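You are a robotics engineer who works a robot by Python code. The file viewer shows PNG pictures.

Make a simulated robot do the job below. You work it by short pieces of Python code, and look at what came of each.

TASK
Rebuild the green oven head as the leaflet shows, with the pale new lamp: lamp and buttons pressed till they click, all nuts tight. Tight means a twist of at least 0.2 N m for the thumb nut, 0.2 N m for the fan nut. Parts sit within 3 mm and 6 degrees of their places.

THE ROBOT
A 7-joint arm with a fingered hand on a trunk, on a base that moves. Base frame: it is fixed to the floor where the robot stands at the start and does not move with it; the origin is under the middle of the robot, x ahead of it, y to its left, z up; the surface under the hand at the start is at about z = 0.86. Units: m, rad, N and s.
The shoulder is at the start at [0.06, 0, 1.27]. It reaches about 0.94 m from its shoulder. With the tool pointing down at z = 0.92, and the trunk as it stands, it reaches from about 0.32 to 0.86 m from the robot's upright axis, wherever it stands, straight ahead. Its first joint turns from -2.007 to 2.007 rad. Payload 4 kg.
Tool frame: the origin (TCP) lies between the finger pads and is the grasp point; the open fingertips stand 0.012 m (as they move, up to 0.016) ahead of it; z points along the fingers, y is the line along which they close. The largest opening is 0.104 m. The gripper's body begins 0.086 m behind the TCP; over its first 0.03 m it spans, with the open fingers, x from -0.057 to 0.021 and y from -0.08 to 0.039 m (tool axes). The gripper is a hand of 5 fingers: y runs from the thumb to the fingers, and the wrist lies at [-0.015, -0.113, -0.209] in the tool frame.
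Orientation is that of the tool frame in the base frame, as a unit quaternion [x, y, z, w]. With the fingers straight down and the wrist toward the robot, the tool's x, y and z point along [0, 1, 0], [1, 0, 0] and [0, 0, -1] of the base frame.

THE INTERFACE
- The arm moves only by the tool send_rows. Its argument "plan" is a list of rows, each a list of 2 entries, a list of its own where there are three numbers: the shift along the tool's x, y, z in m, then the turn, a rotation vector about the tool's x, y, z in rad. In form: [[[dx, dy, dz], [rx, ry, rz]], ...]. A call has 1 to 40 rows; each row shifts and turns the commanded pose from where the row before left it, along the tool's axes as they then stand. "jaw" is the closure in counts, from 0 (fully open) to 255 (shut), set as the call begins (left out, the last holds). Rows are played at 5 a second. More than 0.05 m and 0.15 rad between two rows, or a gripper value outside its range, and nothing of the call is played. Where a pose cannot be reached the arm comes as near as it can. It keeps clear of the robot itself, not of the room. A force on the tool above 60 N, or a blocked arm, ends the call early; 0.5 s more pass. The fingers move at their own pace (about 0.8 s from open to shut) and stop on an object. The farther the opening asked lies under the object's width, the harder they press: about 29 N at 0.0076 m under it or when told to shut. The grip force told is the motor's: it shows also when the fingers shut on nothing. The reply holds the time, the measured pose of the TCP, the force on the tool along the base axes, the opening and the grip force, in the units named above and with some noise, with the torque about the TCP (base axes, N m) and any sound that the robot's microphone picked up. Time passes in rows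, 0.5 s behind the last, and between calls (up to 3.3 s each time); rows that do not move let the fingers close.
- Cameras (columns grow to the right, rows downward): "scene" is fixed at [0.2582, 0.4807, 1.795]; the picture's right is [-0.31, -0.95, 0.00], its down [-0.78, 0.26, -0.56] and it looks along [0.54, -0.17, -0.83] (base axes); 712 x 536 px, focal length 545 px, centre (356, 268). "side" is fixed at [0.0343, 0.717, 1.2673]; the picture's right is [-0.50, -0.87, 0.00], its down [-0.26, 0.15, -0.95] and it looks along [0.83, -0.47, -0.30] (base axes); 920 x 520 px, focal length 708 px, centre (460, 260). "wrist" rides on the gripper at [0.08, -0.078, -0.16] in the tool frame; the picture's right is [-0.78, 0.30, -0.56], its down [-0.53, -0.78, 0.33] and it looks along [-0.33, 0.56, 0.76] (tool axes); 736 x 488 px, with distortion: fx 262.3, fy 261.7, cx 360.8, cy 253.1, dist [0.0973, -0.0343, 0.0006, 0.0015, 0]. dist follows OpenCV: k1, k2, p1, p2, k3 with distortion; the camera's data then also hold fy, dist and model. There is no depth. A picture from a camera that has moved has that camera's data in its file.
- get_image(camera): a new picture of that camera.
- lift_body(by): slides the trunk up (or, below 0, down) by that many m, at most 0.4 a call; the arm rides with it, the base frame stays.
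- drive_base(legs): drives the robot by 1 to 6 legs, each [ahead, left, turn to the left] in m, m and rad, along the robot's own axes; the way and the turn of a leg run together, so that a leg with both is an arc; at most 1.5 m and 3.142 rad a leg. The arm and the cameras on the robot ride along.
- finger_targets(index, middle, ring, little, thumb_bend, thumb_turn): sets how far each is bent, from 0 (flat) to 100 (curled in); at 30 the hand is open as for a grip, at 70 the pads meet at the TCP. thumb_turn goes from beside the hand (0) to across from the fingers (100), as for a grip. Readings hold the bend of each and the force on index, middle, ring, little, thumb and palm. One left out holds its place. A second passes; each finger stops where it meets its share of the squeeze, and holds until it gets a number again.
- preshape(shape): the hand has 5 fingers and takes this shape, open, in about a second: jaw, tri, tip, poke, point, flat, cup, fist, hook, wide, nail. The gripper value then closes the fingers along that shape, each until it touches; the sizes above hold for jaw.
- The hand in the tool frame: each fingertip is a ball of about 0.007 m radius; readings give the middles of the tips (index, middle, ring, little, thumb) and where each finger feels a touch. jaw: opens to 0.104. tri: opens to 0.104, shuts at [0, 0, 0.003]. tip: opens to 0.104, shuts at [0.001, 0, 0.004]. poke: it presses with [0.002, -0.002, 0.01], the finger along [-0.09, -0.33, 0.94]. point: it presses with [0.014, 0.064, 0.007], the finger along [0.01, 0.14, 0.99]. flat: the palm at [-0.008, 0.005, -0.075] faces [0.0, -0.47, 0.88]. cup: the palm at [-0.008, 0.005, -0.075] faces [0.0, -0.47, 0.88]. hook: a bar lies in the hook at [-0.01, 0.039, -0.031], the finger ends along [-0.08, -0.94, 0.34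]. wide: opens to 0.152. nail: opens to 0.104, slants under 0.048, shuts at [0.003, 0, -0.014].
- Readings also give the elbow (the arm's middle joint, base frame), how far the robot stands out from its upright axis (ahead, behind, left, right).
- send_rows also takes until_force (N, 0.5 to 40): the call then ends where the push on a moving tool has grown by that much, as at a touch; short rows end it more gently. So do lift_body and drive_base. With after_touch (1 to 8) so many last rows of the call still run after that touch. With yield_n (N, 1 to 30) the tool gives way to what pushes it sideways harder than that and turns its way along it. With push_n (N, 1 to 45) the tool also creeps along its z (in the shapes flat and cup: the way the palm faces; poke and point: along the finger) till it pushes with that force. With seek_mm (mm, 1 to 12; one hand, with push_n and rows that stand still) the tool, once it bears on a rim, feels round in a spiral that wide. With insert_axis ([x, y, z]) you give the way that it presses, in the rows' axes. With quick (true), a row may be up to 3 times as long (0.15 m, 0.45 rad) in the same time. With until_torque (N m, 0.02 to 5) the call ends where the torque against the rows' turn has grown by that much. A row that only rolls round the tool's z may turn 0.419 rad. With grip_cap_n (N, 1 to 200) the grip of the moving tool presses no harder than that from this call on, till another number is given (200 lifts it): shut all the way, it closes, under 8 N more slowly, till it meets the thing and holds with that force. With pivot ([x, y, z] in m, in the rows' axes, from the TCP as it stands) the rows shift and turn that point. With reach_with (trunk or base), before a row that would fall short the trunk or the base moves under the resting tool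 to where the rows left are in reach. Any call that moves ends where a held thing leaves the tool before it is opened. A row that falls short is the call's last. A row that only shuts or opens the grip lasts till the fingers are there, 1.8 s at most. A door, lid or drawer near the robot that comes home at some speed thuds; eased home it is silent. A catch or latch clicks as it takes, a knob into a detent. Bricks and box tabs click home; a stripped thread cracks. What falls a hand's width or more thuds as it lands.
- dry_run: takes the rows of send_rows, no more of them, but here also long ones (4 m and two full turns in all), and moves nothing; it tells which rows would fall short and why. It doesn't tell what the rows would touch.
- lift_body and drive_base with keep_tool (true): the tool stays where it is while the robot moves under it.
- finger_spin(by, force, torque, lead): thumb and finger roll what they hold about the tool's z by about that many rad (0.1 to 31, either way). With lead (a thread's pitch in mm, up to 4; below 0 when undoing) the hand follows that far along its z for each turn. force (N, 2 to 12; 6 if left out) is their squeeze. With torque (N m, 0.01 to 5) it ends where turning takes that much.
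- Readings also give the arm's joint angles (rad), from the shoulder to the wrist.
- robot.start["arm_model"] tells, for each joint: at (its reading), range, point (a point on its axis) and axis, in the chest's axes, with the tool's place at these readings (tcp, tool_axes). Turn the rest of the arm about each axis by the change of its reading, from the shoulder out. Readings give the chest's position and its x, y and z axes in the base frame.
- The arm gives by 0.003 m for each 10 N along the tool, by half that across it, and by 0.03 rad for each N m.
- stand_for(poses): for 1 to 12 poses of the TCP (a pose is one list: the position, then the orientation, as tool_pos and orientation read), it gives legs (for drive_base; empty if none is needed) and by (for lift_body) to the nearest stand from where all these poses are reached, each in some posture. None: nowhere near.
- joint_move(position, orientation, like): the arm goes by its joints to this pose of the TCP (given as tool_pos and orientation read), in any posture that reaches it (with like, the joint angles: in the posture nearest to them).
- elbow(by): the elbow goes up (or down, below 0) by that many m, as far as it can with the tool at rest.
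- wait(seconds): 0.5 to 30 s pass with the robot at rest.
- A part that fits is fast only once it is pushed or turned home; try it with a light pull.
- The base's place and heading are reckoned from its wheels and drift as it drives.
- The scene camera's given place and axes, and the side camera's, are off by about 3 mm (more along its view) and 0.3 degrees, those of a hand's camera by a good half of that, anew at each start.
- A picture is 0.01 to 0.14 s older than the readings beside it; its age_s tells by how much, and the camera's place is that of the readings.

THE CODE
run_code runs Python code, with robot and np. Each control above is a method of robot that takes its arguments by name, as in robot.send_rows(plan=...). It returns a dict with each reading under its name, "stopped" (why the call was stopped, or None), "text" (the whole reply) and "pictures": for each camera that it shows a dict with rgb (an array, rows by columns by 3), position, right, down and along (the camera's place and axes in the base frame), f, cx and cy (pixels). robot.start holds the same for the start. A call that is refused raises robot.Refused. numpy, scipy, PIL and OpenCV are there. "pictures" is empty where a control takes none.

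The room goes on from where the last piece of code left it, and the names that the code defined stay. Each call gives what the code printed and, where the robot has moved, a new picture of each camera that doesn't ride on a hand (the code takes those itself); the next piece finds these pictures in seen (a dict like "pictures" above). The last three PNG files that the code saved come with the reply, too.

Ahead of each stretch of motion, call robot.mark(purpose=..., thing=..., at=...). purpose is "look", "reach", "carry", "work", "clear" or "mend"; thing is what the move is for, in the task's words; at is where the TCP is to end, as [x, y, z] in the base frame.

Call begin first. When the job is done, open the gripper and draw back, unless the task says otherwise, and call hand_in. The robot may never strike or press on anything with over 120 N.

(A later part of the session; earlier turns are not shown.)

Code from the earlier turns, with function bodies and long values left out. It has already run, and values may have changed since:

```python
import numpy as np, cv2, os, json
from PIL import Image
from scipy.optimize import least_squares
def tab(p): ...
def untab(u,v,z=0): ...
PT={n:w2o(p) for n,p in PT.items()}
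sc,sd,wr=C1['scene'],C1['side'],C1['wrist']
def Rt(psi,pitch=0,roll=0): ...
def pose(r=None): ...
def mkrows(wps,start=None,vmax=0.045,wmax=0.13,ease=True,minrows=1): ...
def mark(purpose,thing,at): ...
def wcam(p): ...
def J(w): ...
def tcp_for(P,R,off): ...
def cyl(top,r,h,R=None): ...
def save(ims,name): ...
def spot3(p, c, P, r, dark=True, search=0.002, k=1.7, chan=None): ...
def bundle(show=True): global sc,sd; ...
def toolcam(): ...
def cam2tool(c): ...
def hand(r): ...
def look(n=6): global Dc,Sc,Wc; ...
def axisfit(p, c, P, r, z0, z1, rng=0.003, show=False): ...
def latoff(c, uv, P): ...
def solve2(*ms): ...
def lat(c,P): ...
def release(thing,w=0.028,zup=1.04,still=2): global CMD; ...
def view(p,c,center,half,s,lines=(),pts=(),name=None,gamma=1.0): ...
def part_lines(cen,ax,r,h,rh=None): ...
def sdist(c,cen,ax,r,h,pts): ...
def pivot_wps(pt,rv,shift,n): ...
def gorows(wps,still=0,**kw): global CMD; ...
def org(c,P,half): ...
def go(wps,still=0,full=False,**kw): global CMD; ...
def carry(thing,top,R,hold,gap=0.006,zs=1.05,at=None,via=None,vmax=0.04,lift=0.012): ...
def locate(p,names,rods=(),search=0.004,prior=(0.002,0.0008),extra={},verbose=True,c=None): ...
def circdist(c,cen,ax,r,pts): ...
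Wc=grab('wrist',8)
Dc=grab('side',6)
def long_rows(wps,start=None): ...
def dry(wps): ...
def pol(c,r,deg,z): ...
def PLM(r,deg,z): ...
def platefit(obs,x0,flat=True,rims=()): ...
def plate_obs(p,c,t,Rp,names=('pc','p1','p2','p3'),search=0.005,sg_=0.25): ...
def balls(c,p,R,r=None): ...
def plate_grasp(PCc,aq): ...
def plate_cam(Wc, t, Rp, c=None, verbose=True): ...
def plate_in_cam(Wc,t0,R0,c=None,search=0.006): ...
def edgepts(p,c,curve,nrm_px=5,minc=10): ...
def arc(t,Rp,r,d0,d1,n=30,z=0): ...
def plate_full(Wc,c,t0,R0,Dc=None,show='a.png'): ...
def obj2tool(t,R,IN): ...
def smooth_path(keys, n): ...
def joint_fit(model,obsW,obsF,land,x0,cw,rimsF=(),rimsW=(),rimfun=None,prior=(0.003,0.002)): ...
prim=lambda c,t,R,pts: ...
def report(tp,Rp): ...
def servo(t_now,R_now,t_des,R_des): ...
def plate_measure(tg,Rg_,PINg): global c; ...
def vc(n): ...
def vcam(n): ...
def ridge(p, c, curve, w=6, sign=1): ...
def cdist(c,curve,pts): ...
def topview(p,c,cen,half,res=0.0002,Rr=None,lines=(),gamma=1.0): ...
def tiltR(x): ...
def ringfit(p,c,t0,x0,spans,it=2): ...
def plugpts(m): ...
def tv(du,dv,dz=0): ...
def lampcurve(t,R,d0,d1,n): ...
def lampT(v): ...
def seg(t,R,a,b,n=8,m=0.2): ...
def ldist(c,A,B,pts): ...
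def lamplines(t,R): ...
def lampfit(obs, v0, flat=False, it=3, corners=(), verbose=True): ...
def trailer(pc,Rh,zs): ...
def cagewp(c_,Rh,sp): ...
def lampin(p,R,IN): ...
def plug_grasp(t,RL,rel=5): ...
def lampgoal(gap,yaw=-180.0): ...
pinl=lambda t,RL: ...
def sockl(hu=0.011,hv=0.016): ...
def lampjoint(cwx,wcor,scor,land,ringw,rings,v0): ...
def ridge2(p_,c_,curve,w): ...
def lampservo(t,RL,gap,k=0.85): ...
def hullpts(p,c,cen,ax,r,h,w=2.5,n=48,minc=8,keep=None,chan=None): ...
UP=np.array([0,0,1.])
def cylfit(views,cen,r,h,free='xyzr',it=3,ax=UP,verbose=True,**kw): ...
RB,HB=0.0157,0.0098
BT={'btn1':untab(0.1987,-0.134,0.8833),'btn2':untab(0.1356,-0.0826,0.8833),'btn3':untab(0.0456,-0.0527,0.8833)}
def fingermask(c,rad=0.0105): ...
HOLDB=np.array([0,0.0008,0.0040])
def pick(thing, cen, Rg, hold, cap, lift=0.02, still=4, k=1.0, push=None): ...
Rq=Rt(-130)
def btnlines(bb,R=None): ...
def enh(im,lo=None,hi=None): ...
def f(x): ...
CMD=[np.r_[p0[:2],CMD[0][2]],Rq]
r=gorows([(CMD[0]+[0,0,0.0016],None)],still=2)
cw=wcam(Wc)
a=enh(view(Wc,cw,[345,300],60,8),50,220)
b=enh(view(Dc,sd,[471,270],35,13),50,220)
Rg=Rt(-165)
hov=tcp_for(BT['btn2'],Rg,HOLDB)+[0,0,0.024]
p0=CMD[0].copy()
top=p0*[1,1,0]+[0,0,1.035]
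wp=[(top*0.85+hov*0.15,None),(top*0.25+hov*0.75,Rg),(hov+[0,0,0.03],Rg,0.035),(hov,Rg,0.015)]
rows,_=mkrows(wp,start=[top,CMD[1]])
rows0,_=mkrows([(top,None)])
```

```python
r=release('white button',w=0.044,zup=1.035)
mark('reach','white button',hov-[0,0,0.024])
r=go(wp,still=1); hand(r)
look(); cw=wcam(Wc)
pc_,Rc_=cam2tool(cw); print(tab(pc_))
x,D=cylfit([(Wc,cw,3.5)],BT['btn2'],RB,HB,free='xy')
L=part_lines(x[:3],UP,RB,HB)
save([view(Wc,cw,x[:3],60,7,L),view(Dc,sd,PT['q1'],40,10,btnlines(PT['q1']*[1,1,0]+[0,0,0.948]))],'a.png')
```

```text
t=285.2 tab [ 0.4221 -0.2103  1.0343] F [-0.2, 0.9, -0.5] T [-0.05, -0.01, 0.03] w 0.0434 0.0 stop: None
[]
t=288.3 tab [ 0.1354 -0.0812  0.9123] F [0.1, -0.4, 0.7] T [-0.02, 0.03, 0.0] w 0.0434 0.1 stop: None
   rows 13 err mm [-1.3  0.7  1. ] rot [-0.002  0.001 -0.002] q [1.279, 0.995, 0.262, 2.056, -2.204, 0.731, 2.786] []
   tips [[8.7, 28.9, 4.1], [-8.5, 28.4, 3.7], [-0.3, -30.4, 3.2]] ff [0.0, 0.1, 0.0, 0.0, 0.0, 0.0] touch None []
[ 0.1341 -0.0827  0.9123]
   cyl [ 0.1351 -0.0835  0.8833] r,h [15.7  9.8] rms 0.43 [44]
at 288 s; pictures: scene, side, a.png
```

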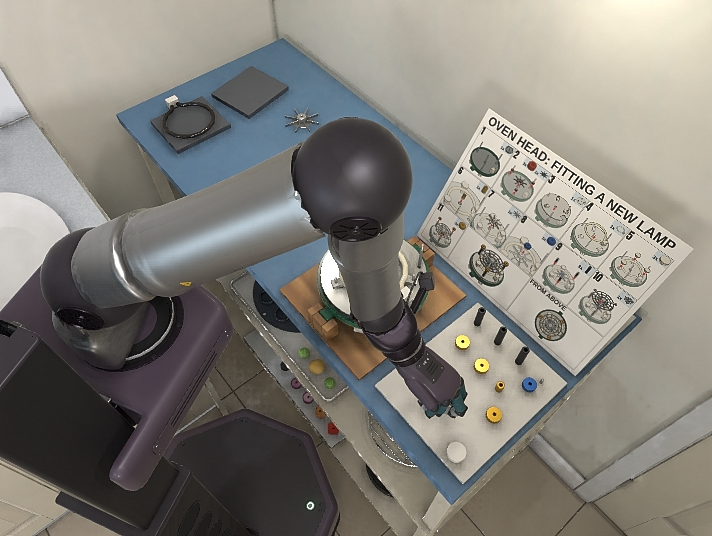

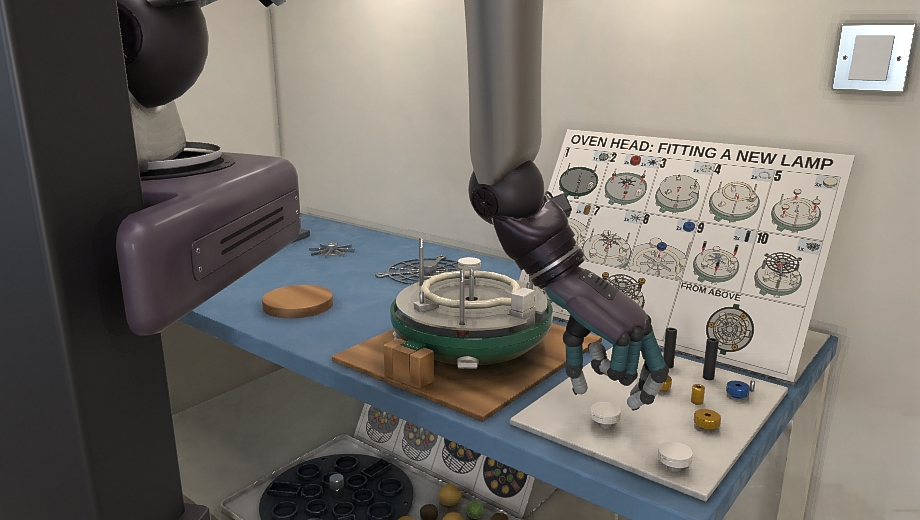

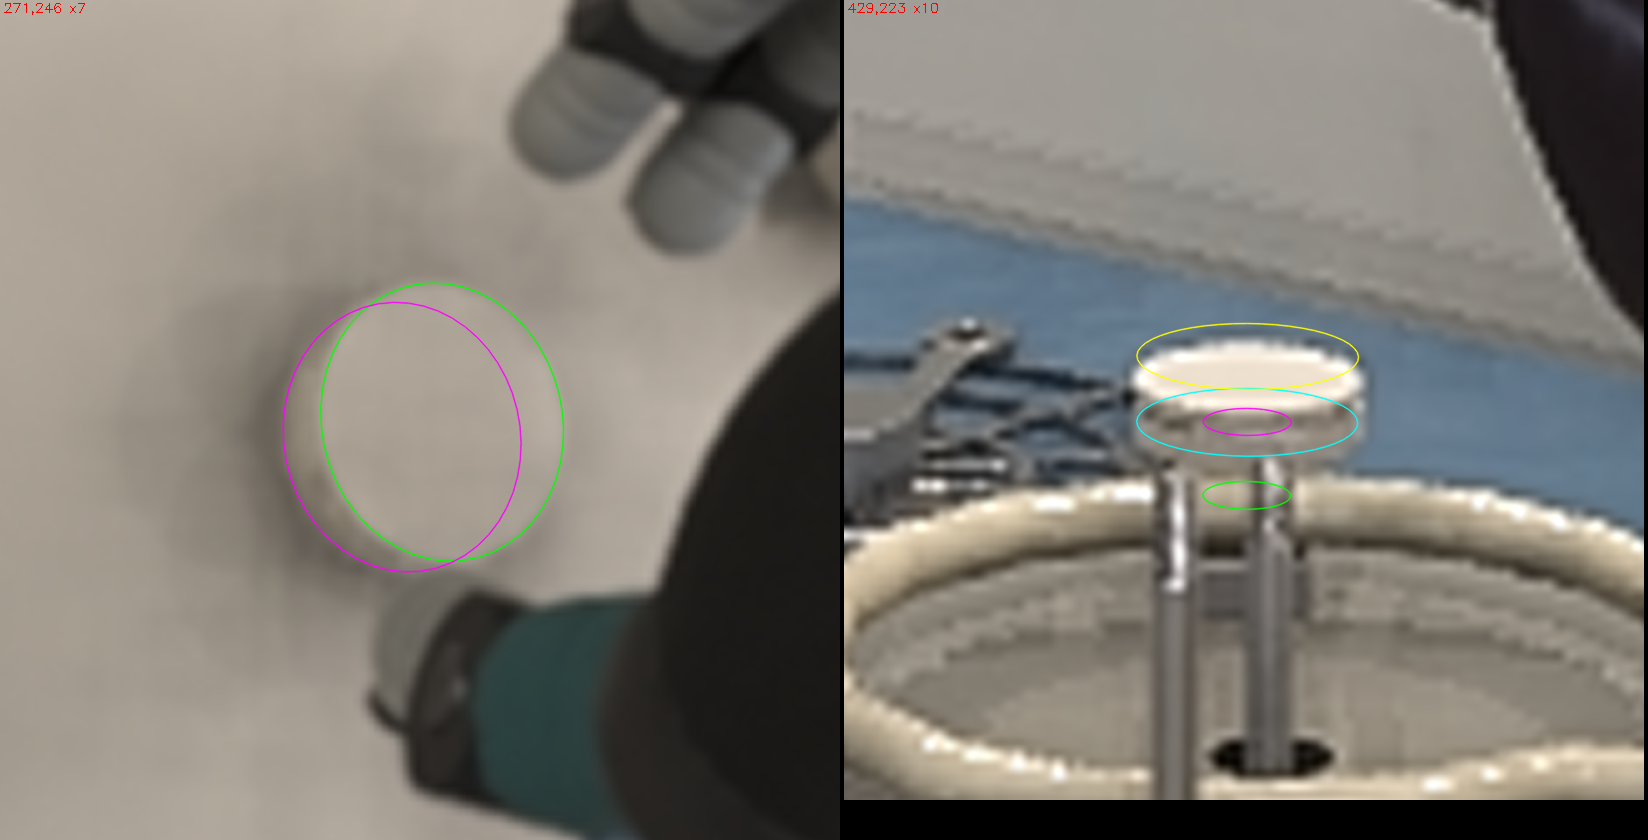

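```python
r=pick('white button',x[:3],Rg,np.array([0.001,0.0016,0.006]),7,still=4)
look(); cw=wcam(Wc)
p,R=pose()
save([enh(view(Wc,cw,[345,300],36,13),70,190),enh(view(Dc,sd,BT['btn2'],36,13),40,230)],'a.png')
```

```text
t=290.0 tab [ 0.1376 -0.0836  0.8894] F [0.1, -0.1, -0.2] T [-0.02, 0.02, 0.01] w 0.0434 0.1 stop: None
   rows 6 err mm [-0.3 -2.   0.6] rot [ 0.     0.    -0.002] q [1.344, 1.091, 0.332, 2.023, -2.251, 0.812, 2.772] []
t=292.2 tab [ 0.1376 -0.0834  0.8894] F [0.2, 0.5, -0.2] T [0.0, 0.03, -0.01] w 0.0258 6.1 stop: None
   tips [[7.7, 20.1, 3.0], [-8.3, 19.7, 3.4], [0.1, -20.5, 3.2]] ff [2.4, 3.6, 0.1, 0.0, 5.5, 0.0] touch [[0.0066, 0.016, 0.0034], [-0.0063, 0.0155, 0.0024], None, None, [0.0009, -0.0156, 0.0032]] []
at 292 s; pictures: scene, side, a.png
```

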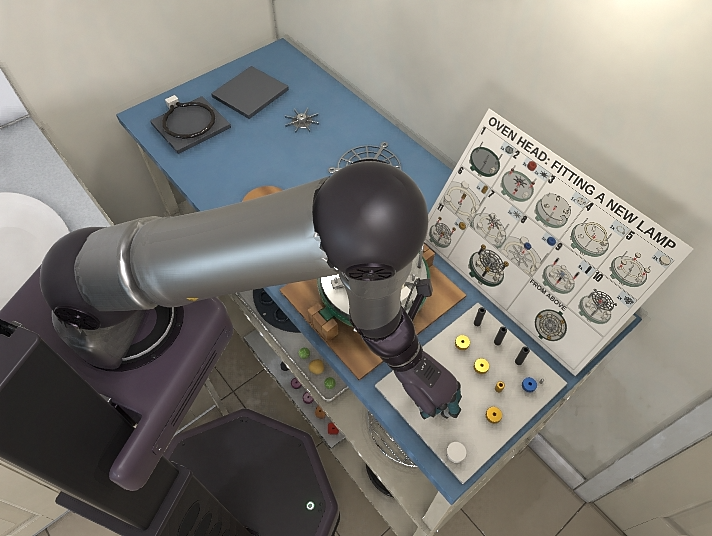

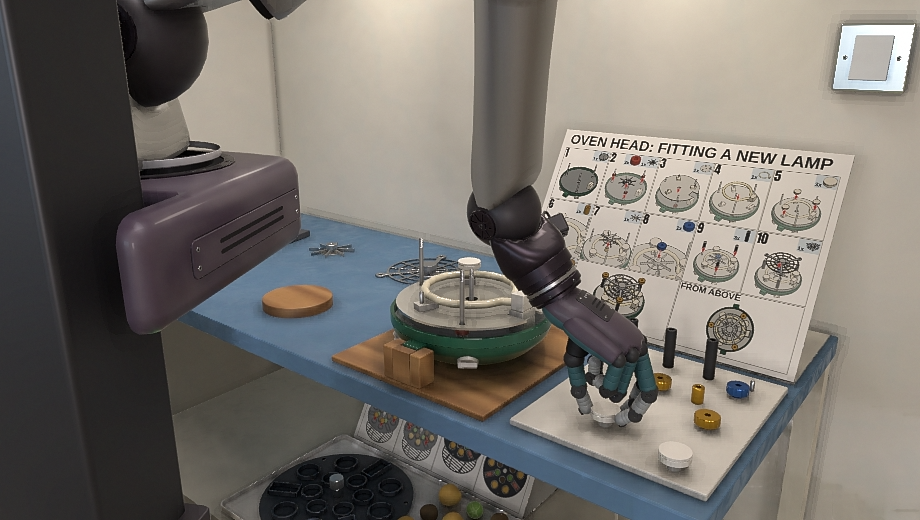

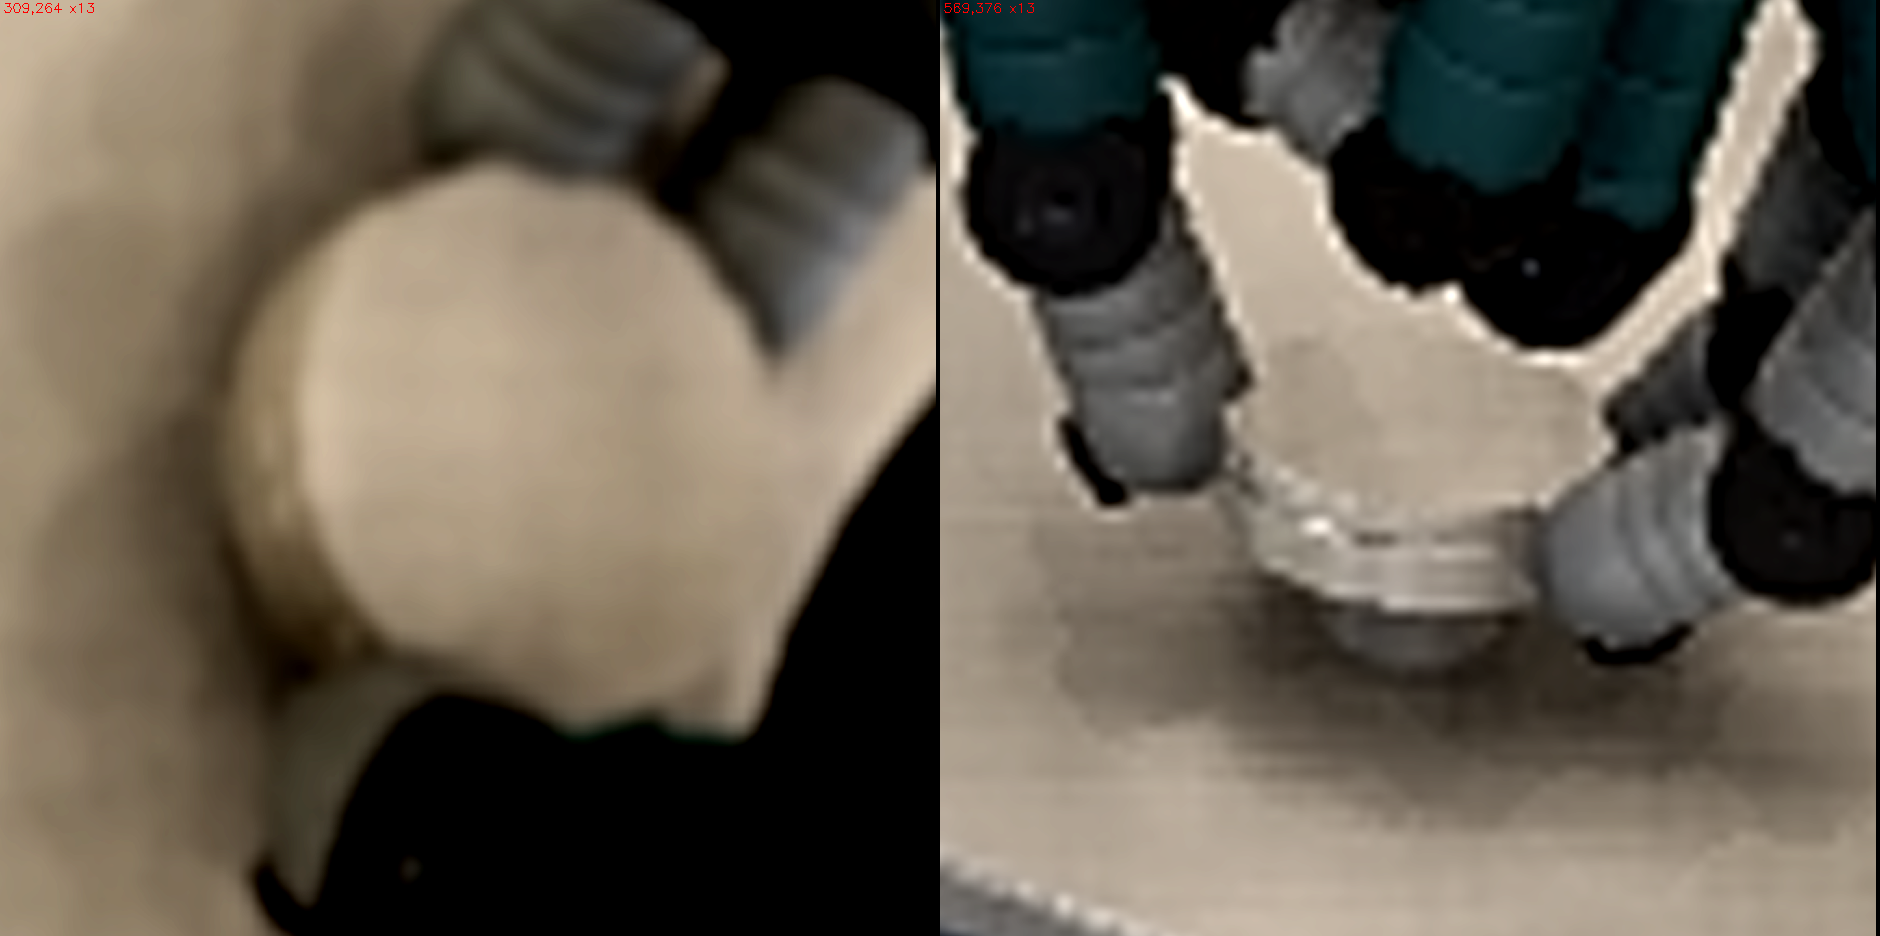

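```python
Rq=Rt(-147); hb=np.array([0.0011,0.0018,0.021])
tgt=tcp_for(PT['q2']+tv(0.0003,0.0018,0.007),Rq,hb); p0=CMD[0].copy()
wp=[(p0+[0,0,0.012],None,0.012),((p0*0.9+tgt*0.1)*[1,1,0]+[0,0,0.97],None),((p0*0.45+tgt*0.55)*[1,1,0]+[0,0,1.035],Rt(-152)),((p0*0.06+tgt*0.94)*[1,1,0]+[0,0,1.03],Rq),(tgt+[0,0,0.012],Rq,0.02),(tgt,Rq,0.005)]
print([tab(w[0]) for w in wp]); t=robot.dry_run(plan=mkrows(wp,vmax=0.04)[0])['text']; print(t)
if t.startswith('every'):
    mark('carry','white button',tgt-[0,0,0.024])
    r=go(wp,vmax=0.04,still=1,jaw=255,grip_cap_n=10); hand(r)
    look(); cw=wcam(Wc)
    save([enh(view(Wc,cw,[340,300],42,11),50,220),enh(view(Dc,sd,PT['q2']+[0,0,0.012],22,20),40,220)],'a.png')
    Image.fromarray(Wc['rgb']).save('c.png')
```

```text
[array([ 0.1386, -0.0818,  0.9008]), array([ 0.1562, -0.0931,  0.97  ]), array([ 0.2352, -0.1438,  1.035 ]), array([ 0.3037, -0.1877,  1.03  ]), array([ 0.3142, -0.1944,  1.0022]), array([ 0.3142, -0.1944,  0.9902])]
every row is in reach
fingertips at the last pose, as now bent (base frame): [[0.75, 0.187, 0.987], [0.737, 0.196, 0.986], [0.738, 0.228, 1.054], [0.728, 0.234, 1.06], [0.766, 0.224, 0.987]]
t=295.2 tab [ 0.3122 -0.1963  0.9904] F [-0.9, 0.1, -0.2] T [-0.03, -0.01, -0.04] w 0.0239 9.6 stop: None
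   rows 13 err mm [-1.2 -2.5  0.2] rot [-0.003 -0.003 -0.004] q [0.967, 0.836, 0.518, 2.018, -1.784, 0.84, 2.433] []
   tips [[9.3, 19.4, 4.1], [-8.6, 18.8, 4.4], [0.5, -18.9, 2.7]] ff [4.3, 4.4, 0.1, 0.0, 8.6, 0.0] touch [[0.0068, 0.0151, 0.0033], [-0.0058, 0.0146, 0.0022], None, None, [0.0013, -0.0144, 0.0034]] []
at 295 s; pictures: scene, side, a.png, c.png
```

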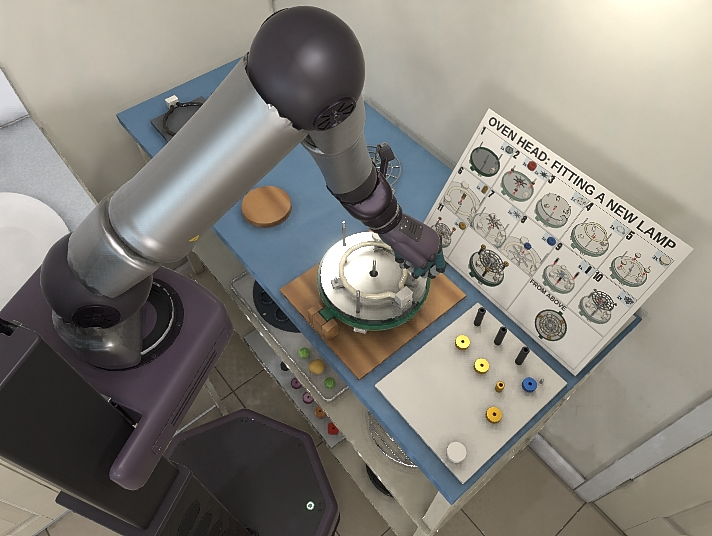

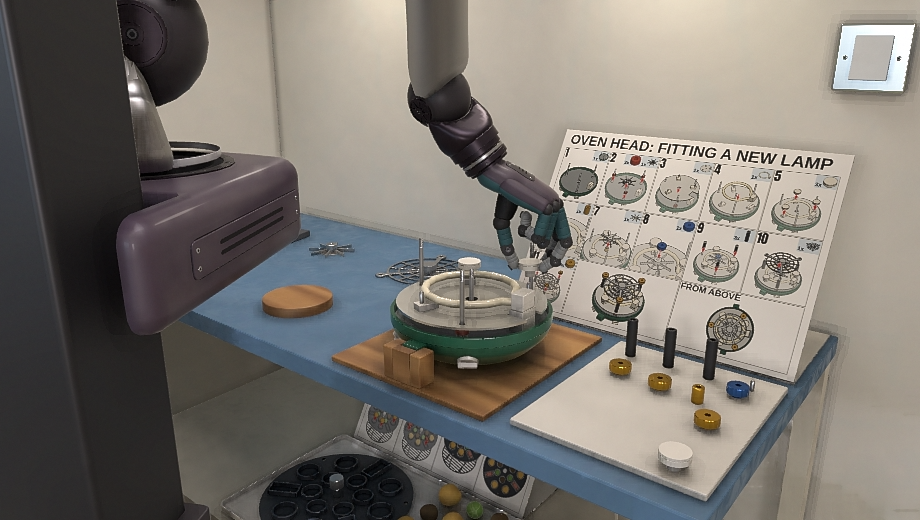

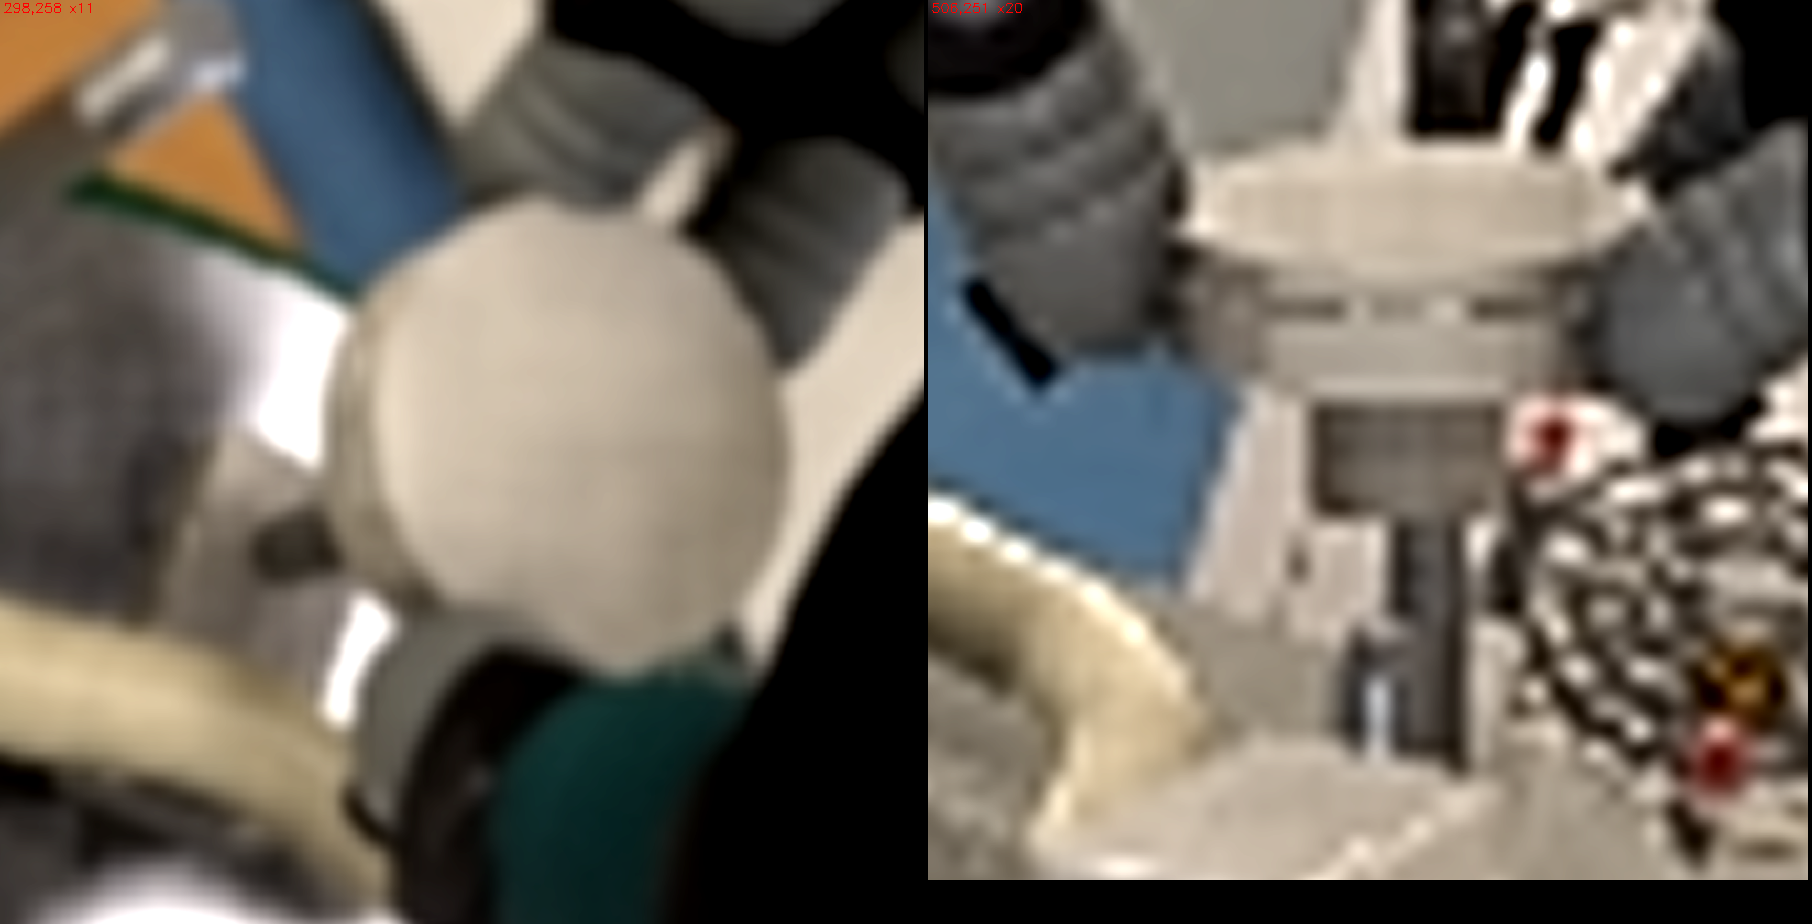

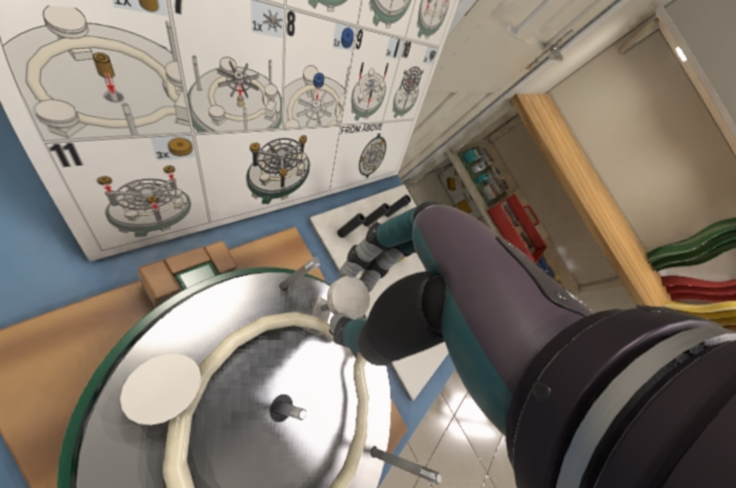

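```python
P=np.array([(400,255),(355,305),(333,370),(322,440),(328,510),(350,565),(400,598),(700,235),(745,295),(775,370),(790,450),(783,530),(755,590),(700,645),(640,675)])/11+[298,258]
def btnlat(c,P,pin,uvpin):
    p,R=pose(); g=p+R@np.array([0,0,0.005])
    s=least_squares(lambda y:sdist(c,y,UP,RB,HB,P),g,x_scale=1e-3); cen=s.x
    pc_,Rc_=cam2tool(c); lw=lat(c,PT[pin]); o=latoff(c,uvpin,PT[pin])
    print('btn',tab(cen),'in tool',Rc_.T@(cen-pc_),'res',np.round(s.fun,1),'lateral',(cen-PT[pin])@lw,'pin',o,'lw',tab(lw+untab(0,0,0)))
    return (cen-PT[pin])@lw-o[0],lw
mw=btnlat(cw,P,'q2',np.array([280,550])/11+[298,258])
def sidelat(pin,ub,up,org,s=20,x0=928):
    a=latoff(sd,np.array([ub[0]-x0,ub[1]])/s+org,PT[pin]); b=latoff(sd,np.array([up[0]-x0,up[1]])/s+org,PT[pin]); print('side',a,b); return a[0]-b[0],lat(sd,PT[pin])
ms=sidelat('q2',(1409,495),(1379,630),[503,251])
d=solve2(mw,ms); print(mw[0],ms[0],tab(d+untab(0,0,0)))
```

```text
btn [ 0.3123 -0.1979  0.9884] in tool [0.0017 0.0013 0.0024] res [ 0.4  0.2 -0.3 -0.1  0.4  0.5 -1.6  0.5 -0.1 -0.6 -0.5 -0.1 -0.   0.3  1. ] lateral 0.00011413442533231703 pin (np.float64(0.0003179694122190217), np.float64(0.9471150446578145)) lw [0.1846 0.9828 0.    ]
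side (np.float64(-0.0020727319721225257), np.float64(0.9705611267953222)) (np.float64(-0.003741430123509751), np.float64(0.9611470598689746))
-0.00020383498688670467 0.0016686981513872254 [-0.0021  0.0002  0.    ]
at 295 s; pictures: none, as the robot has not moved
```

```python
d=solve2(mw,(0.0019,ms[1]))
tgt=CMD[0]-0.85*d+[0,0,-0.005]
r=gorows([(CMD[0]-0.6*d+[0,0,-0.002],None),(tgt,None)],still=1)
look(); cw=wcam(Wc)
save([enh(view(Wc,cw,[340,300],42,11),50,220),enh(view(Dc,sd,[527,273],22,20),40,220)],'a.png')
```

```text
t=295.9 tab [ 0.3151 -0.1953  0.9851] F [-0.6, 0.7, 0.1] T [0.03, -0.01, 0.0] w 0.0236 9.7 stop: None
   err mm [-0.9 -1.  -0.1] rot [-0.003 -0.003 -0.006] q [0.972, 0.859, 0.532, 2.016, -1.801, 0.859, 2.45] []
at 296 s; pictures: scene, side, a.png
```

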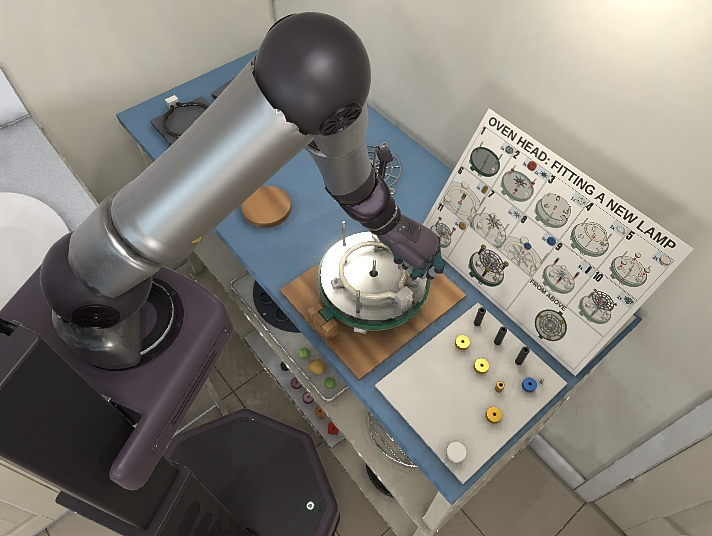

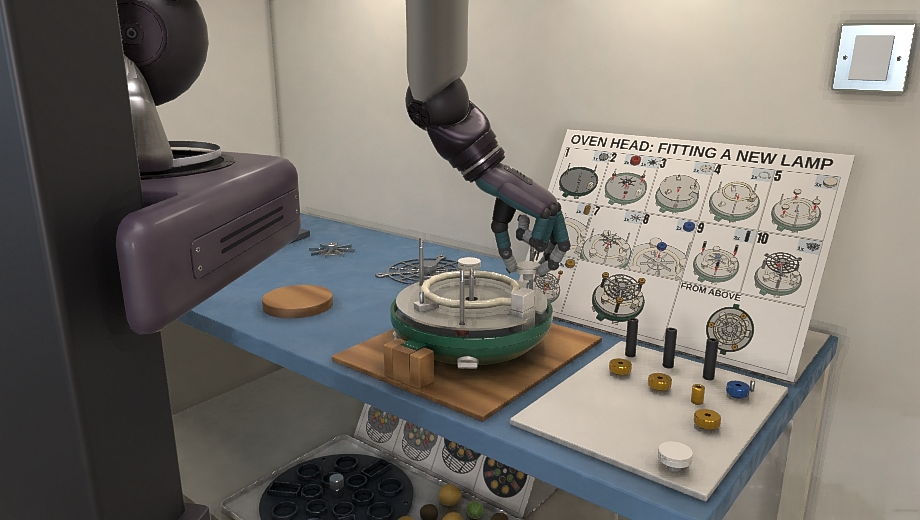

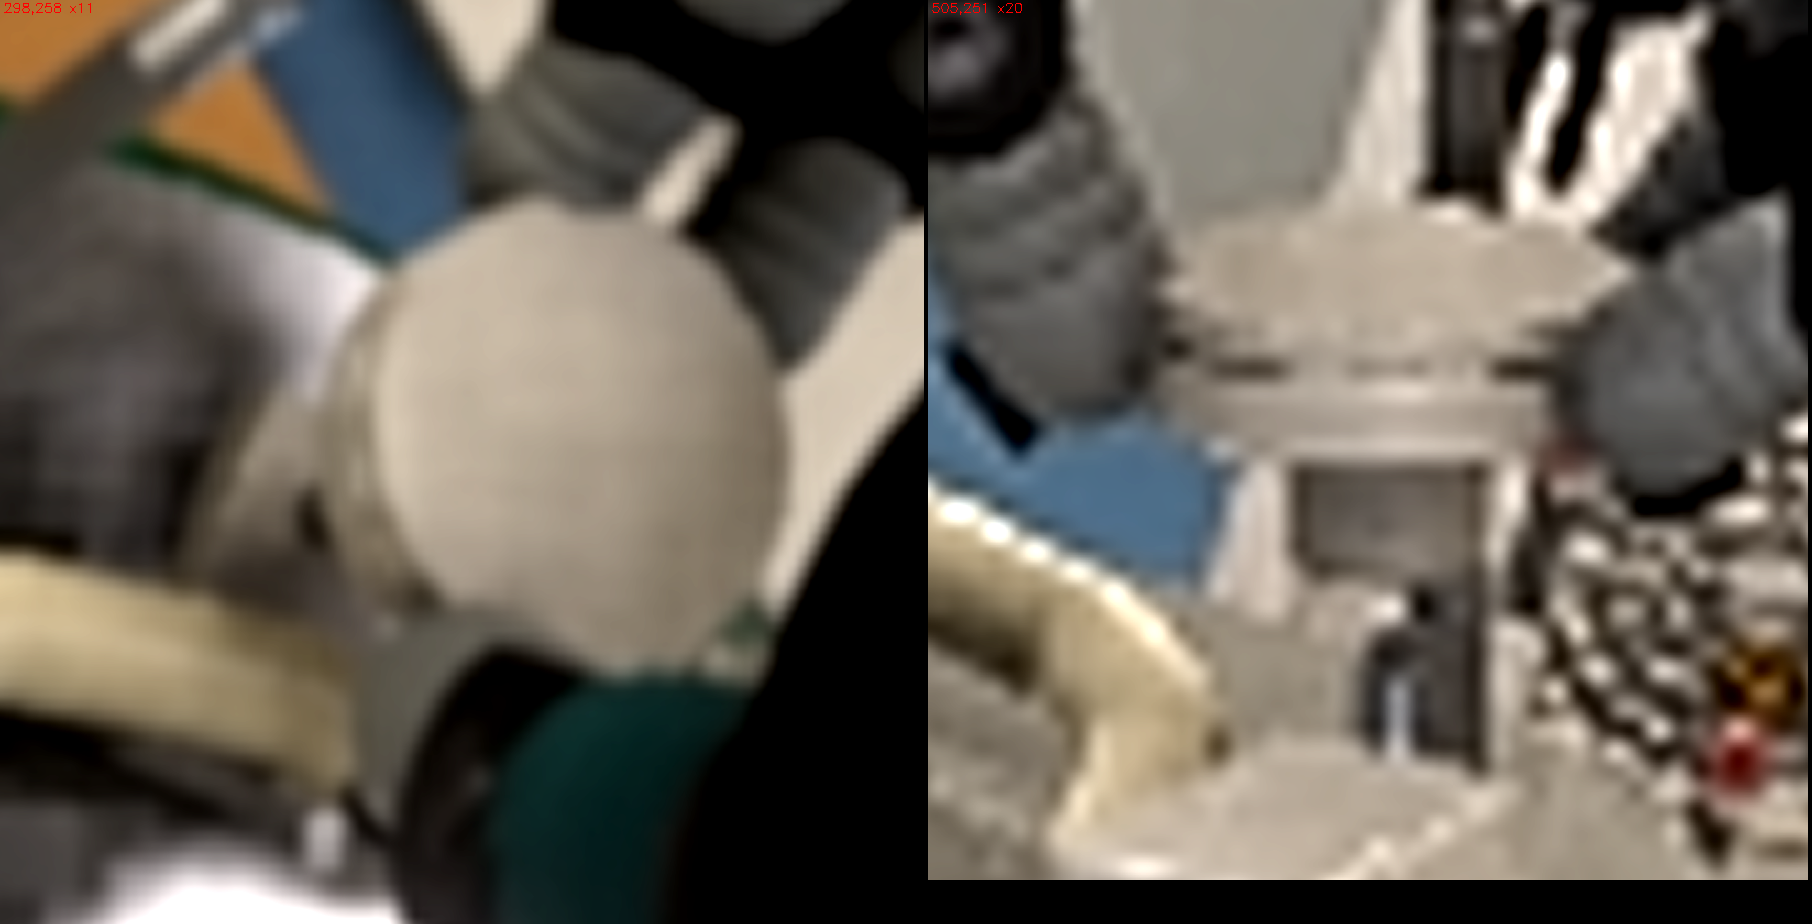

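```python
mw=btnlat(cw,P,'q2',np.array([324,519])/11+[298,258])
ms=sidelat('q2',(1388,560),(1398,630),[505,251])
d=solve2(mw,ms); print(mw[0],ms[0],tab(d+untab(0,0,0)))
```

```text
btn [ 0.3157 -0.1976  0.9824] in tool [0.0017 0.0014 0.0025] res [ 0.4  0.2 -0.3 -0.1  0.4  0.5 -1.6  0.5 -0.1 -0.6 -0.5 -0.1 -0.   0.3  1. ] lateral 0.0009568444491595043 pin (np.float64(0.00027833714026550584), np.float64(0.9433908410979908)) lw [0.1812 0.9834 0.    ]
side (np.float64(-0.0006951739753599243), np.float64(0.9661190441827954)) (np.float64(0.0001098190771824198), np.float64(0.9612960069129823))
0.0006785073088939984 -0.0008049930525423441 [0.0006 0.0006 0.    ]
at 296 s; pictures: none, as the robot has not moved
```

```python
def pressbtn(d,z_end,uf=6):
    global CMD
    p0=CMD[0]-0.8*d; Rk=CMD[1]
    n=p0[2]-z_end
    mark('work','white button',p0*[1,1,0]+[0,0,z_end+0.003])
    zs=[0.001+0.0012*i for i in range(6)]+[0.007+0.002*i for i in range(1,5)]
    while zs[-1]<n: zs.append(zs[-1]+0.0012)
    r=gorows([(p0-[0,0,z],None) for z in zs],until_force=uf); hand(r)
    if r['stopped']: CMD=[np.r_[p0[:2],CMD[0][2]-0.001],Rk]
    return r
r=pressbtn(d,0.9595)
look(); cw=wcam(Wc)
save([enh(view(Wc,cw,[340,300],42,11),50,220),enh(view(Dc,sd,[527,283],22,20),40,220)],'a.png')
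```

```text
t=300.2 tab [ 0.314  -0.1959  0.9642] F [-2.3, -0.5, 1.7] T [-0.01, 0.0, 0.0] w 0.0248 9.7 stop: stopped in row 19: the force on the tool changed by as much as was asked; the commanded pose now lies on the row's line, as far along as the tool got
   err mm [-1.4 -1.4  4.8] rot [-0.002 -0.006 -0.004] q [0.953, 0.918, 0.503, 1.997, -1.859, 0.86, 2.501] [('heard', 'snap')]
   tips [[8.9, 20.2, 3.8], [-8.6, 18.8, 4.4], [-1.2, -19.1, 3.4]] ff [5.3, 5.3, 0.1, 0.0, 8.9, 0.1] touch [[0.0073, 0.0163, 0.0016], [-0.0071, 0.0151, 0.0036], None, None, [-0.0003, -0.0144, 0.0016]] [('heard', 'snap')]
at 300 s; pictures: scene, side, a.png
```

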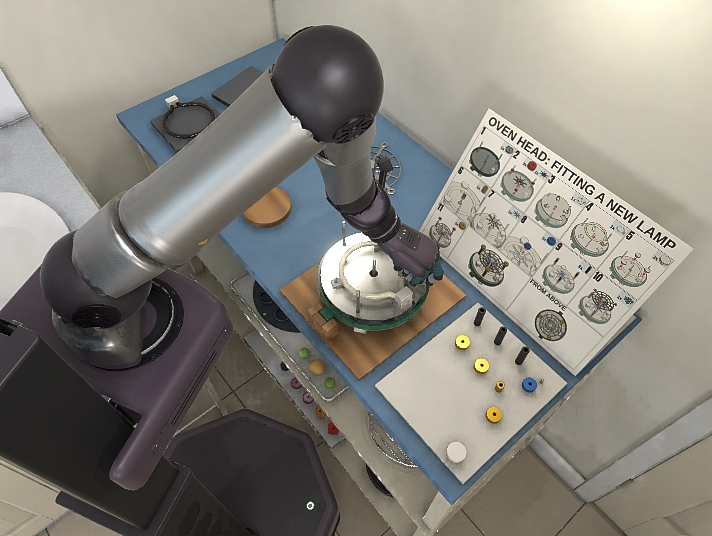

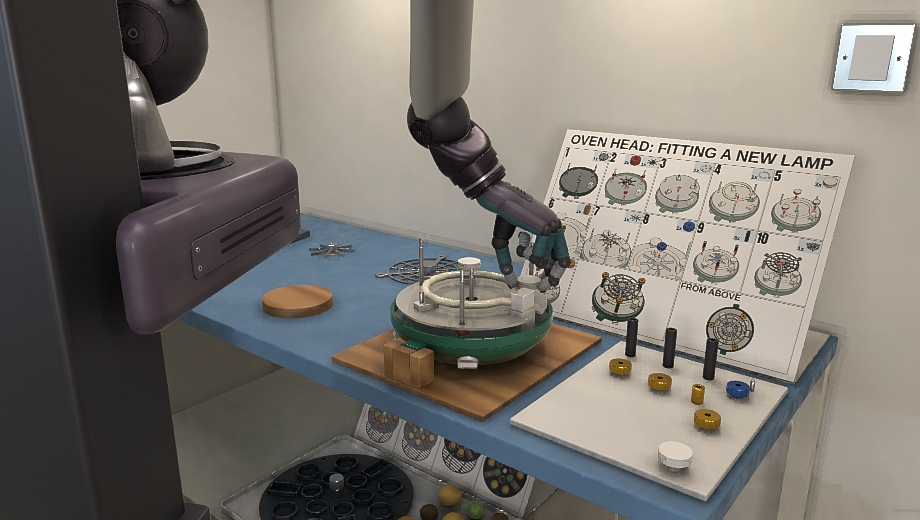

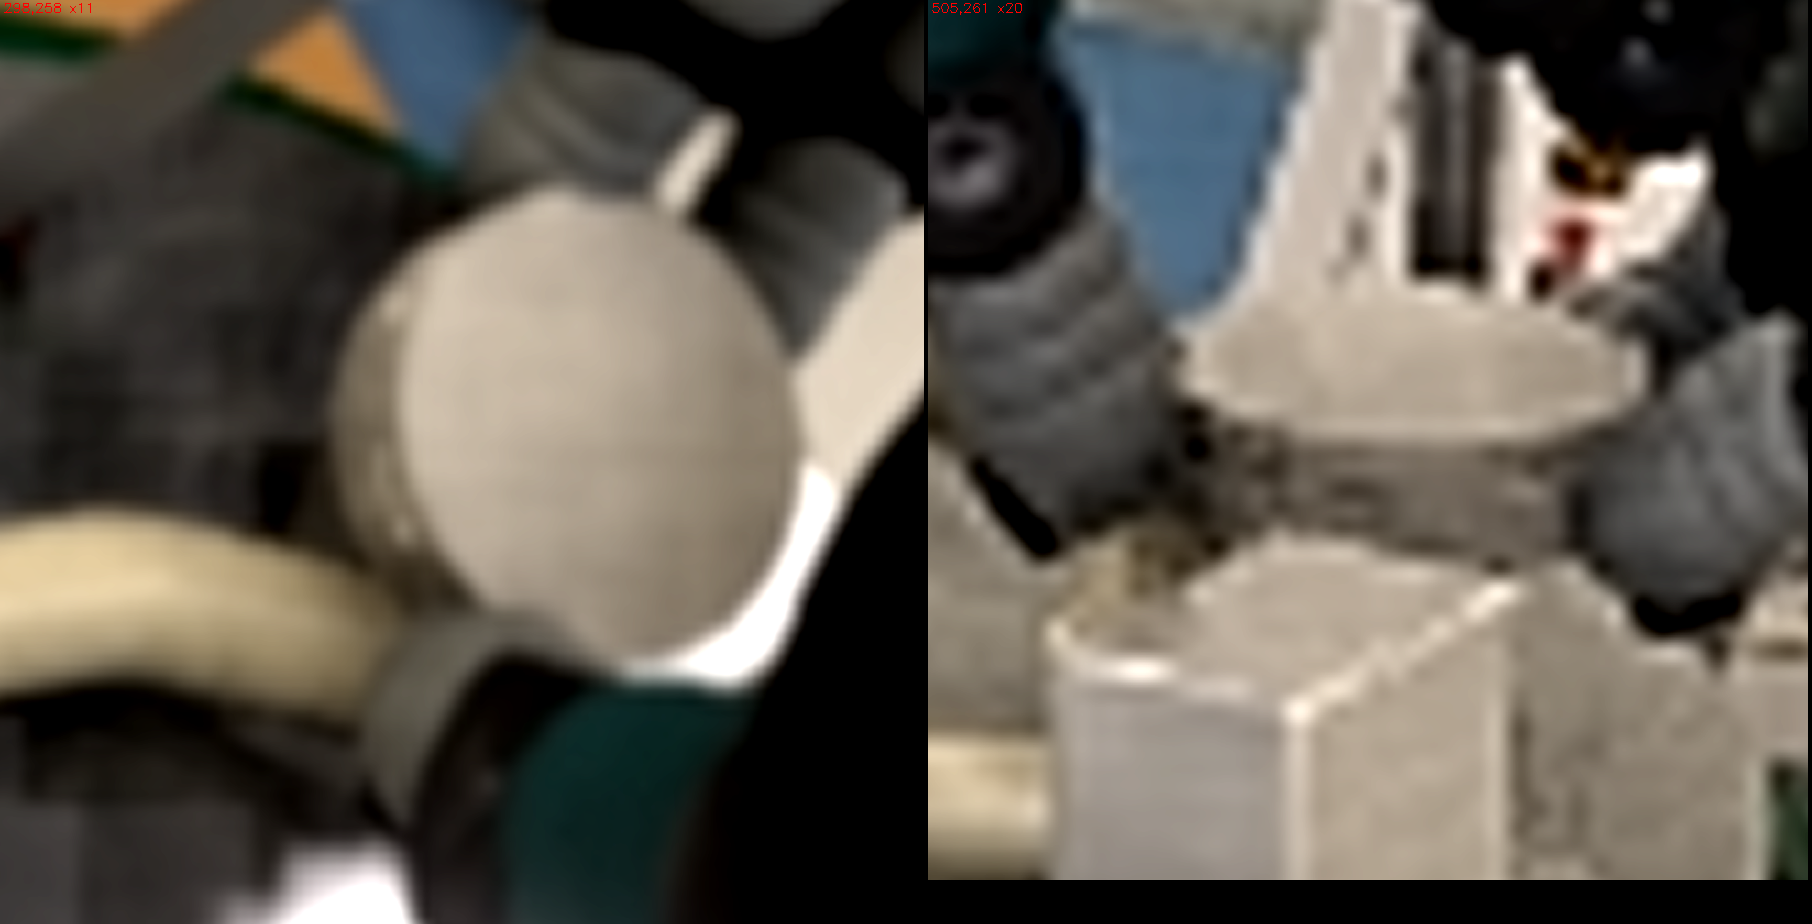

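```python
def pullcheck(thing,h=0.003):
    mark('work',thing,CMD[0]+[0,0,h])
    r=gorows([(CMD[0]+[0,0,h/2],None),(CMD[0]+[0,0,h],None)],still=1); hand(r); return r
r=pullcheck('white button')
Rg=Rt(-185)
hov=tcp_for(BT['btn3'],Rg,HOLDB)+[0,0,0.024]
top=CMD[0]*[1,1,0]+[0,0,1.035]
wp=[(top*0.85+hov*0.15,None),(top*0.25+hov*0.75,Rg),(hov+[0,0,0.03],Rg,0.035),(hov,Rg,0.015)]
wp[0][0][2]=1.045; wp[1][0][2]=1.01
rows,_=mkrows(wp,start=[top,CMD[1]]); rows0,_=mkrows([(top,None)])
t=robot.dry_run(plan=rows0+rows)['text']; print(t)
if r['ft_force'][2]<-1.2 and t.startswith('every'):
    r=release('white button',w=0.044,zup=1.035)
    mark('reach','white button',hov-[0,0,0.024])
    r=go(wp,still=1); hand(r)
    look(); cw=wcam(Wc)
    pc_,Rc_=cam2tool(cw); print(tab(pc_))
    x,D=cylfit([(Wc,cw,3.5)],BT['btn3'],RB,HB,free='xy')
    L=part_lines(x[:3],UP,RB,HB)
    save([view(Wc,cw,x[:3],60,7,L),view(Dc,sd,PT['q2'],40,10,btnlines(PT['q2']*[1,1,0]+[0,0,0.9447]))],'a.png')
```

```text
t=301.1 tab [ 0.3156 -0.1949  0.9646] F [0.2, -0.4, -1.7] T [0.04, -0.02, 0.01] w 0.0247 6.7 stop: None
   err mm [-0.2  0.1 -1.6] rot [-0.002 -0.006 -0.004] q [0.955, 0.913, 0.504, 1.998, -1.855, 0.859, 2.499] []
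   tips [[8.9, 20.2, 3.8], [-8.6, 18.8, 4.4], [-1.2, -19.1, 3.4]] ff [5.3, 5.0, 0.0, 0.0, 9.1, 0.0] touch [[0.0069, 0.0157, 0.0023], [-0.006, 0.0158, 0.0028], None, None, [-0.0006, -0.0143, 0.0017]] []
every row is in reach
fingertips at the last pose, as now bent (base frame): [[0.437, 0.225, 0.908], [0.433, 0.243, 0.908], [0.45, 0.265, 0.977], [0.448, 0.277, 0.982], [0.472, 0.246, 0.909]]
t=303.6 tab [ 0.3145 -0.1957  1.0357] F [0.0, -0.5, -0.4] T [-0.05, 0.02, -0.01] w 0.0433 0.0 stop: None
[]
t=306.8 tab [ 0.0451 -0.0529  0.9131] F [0.3, 0.1, -0.7] T [0.0, -0.01, -0.01] w 0.0433 0.0 stop: None
   rows 13 err mm [-1.1 -0.6  1.8] rot [-0.002 -0.003  0.   ] q [1.403, 1.018, 0.229, 1.88, -1.888, 0.686, 2.63] []
   tips [[9.1, 28.7, 4.6], [-10.0, 29.2, 3.5], [0.4, -29.6, 2.8]] ff [0.0, 0.1, 0.0, 0.0, 0.0, 0.0] touch None []
[ 0.0436 -0.0516  0.9118]
   cyl [ 0.045  -0.0517  0.8833] r,h [15.7  9.8] rms 0.45 [43]
at 307 s; pictures: scene, side, a.png
```

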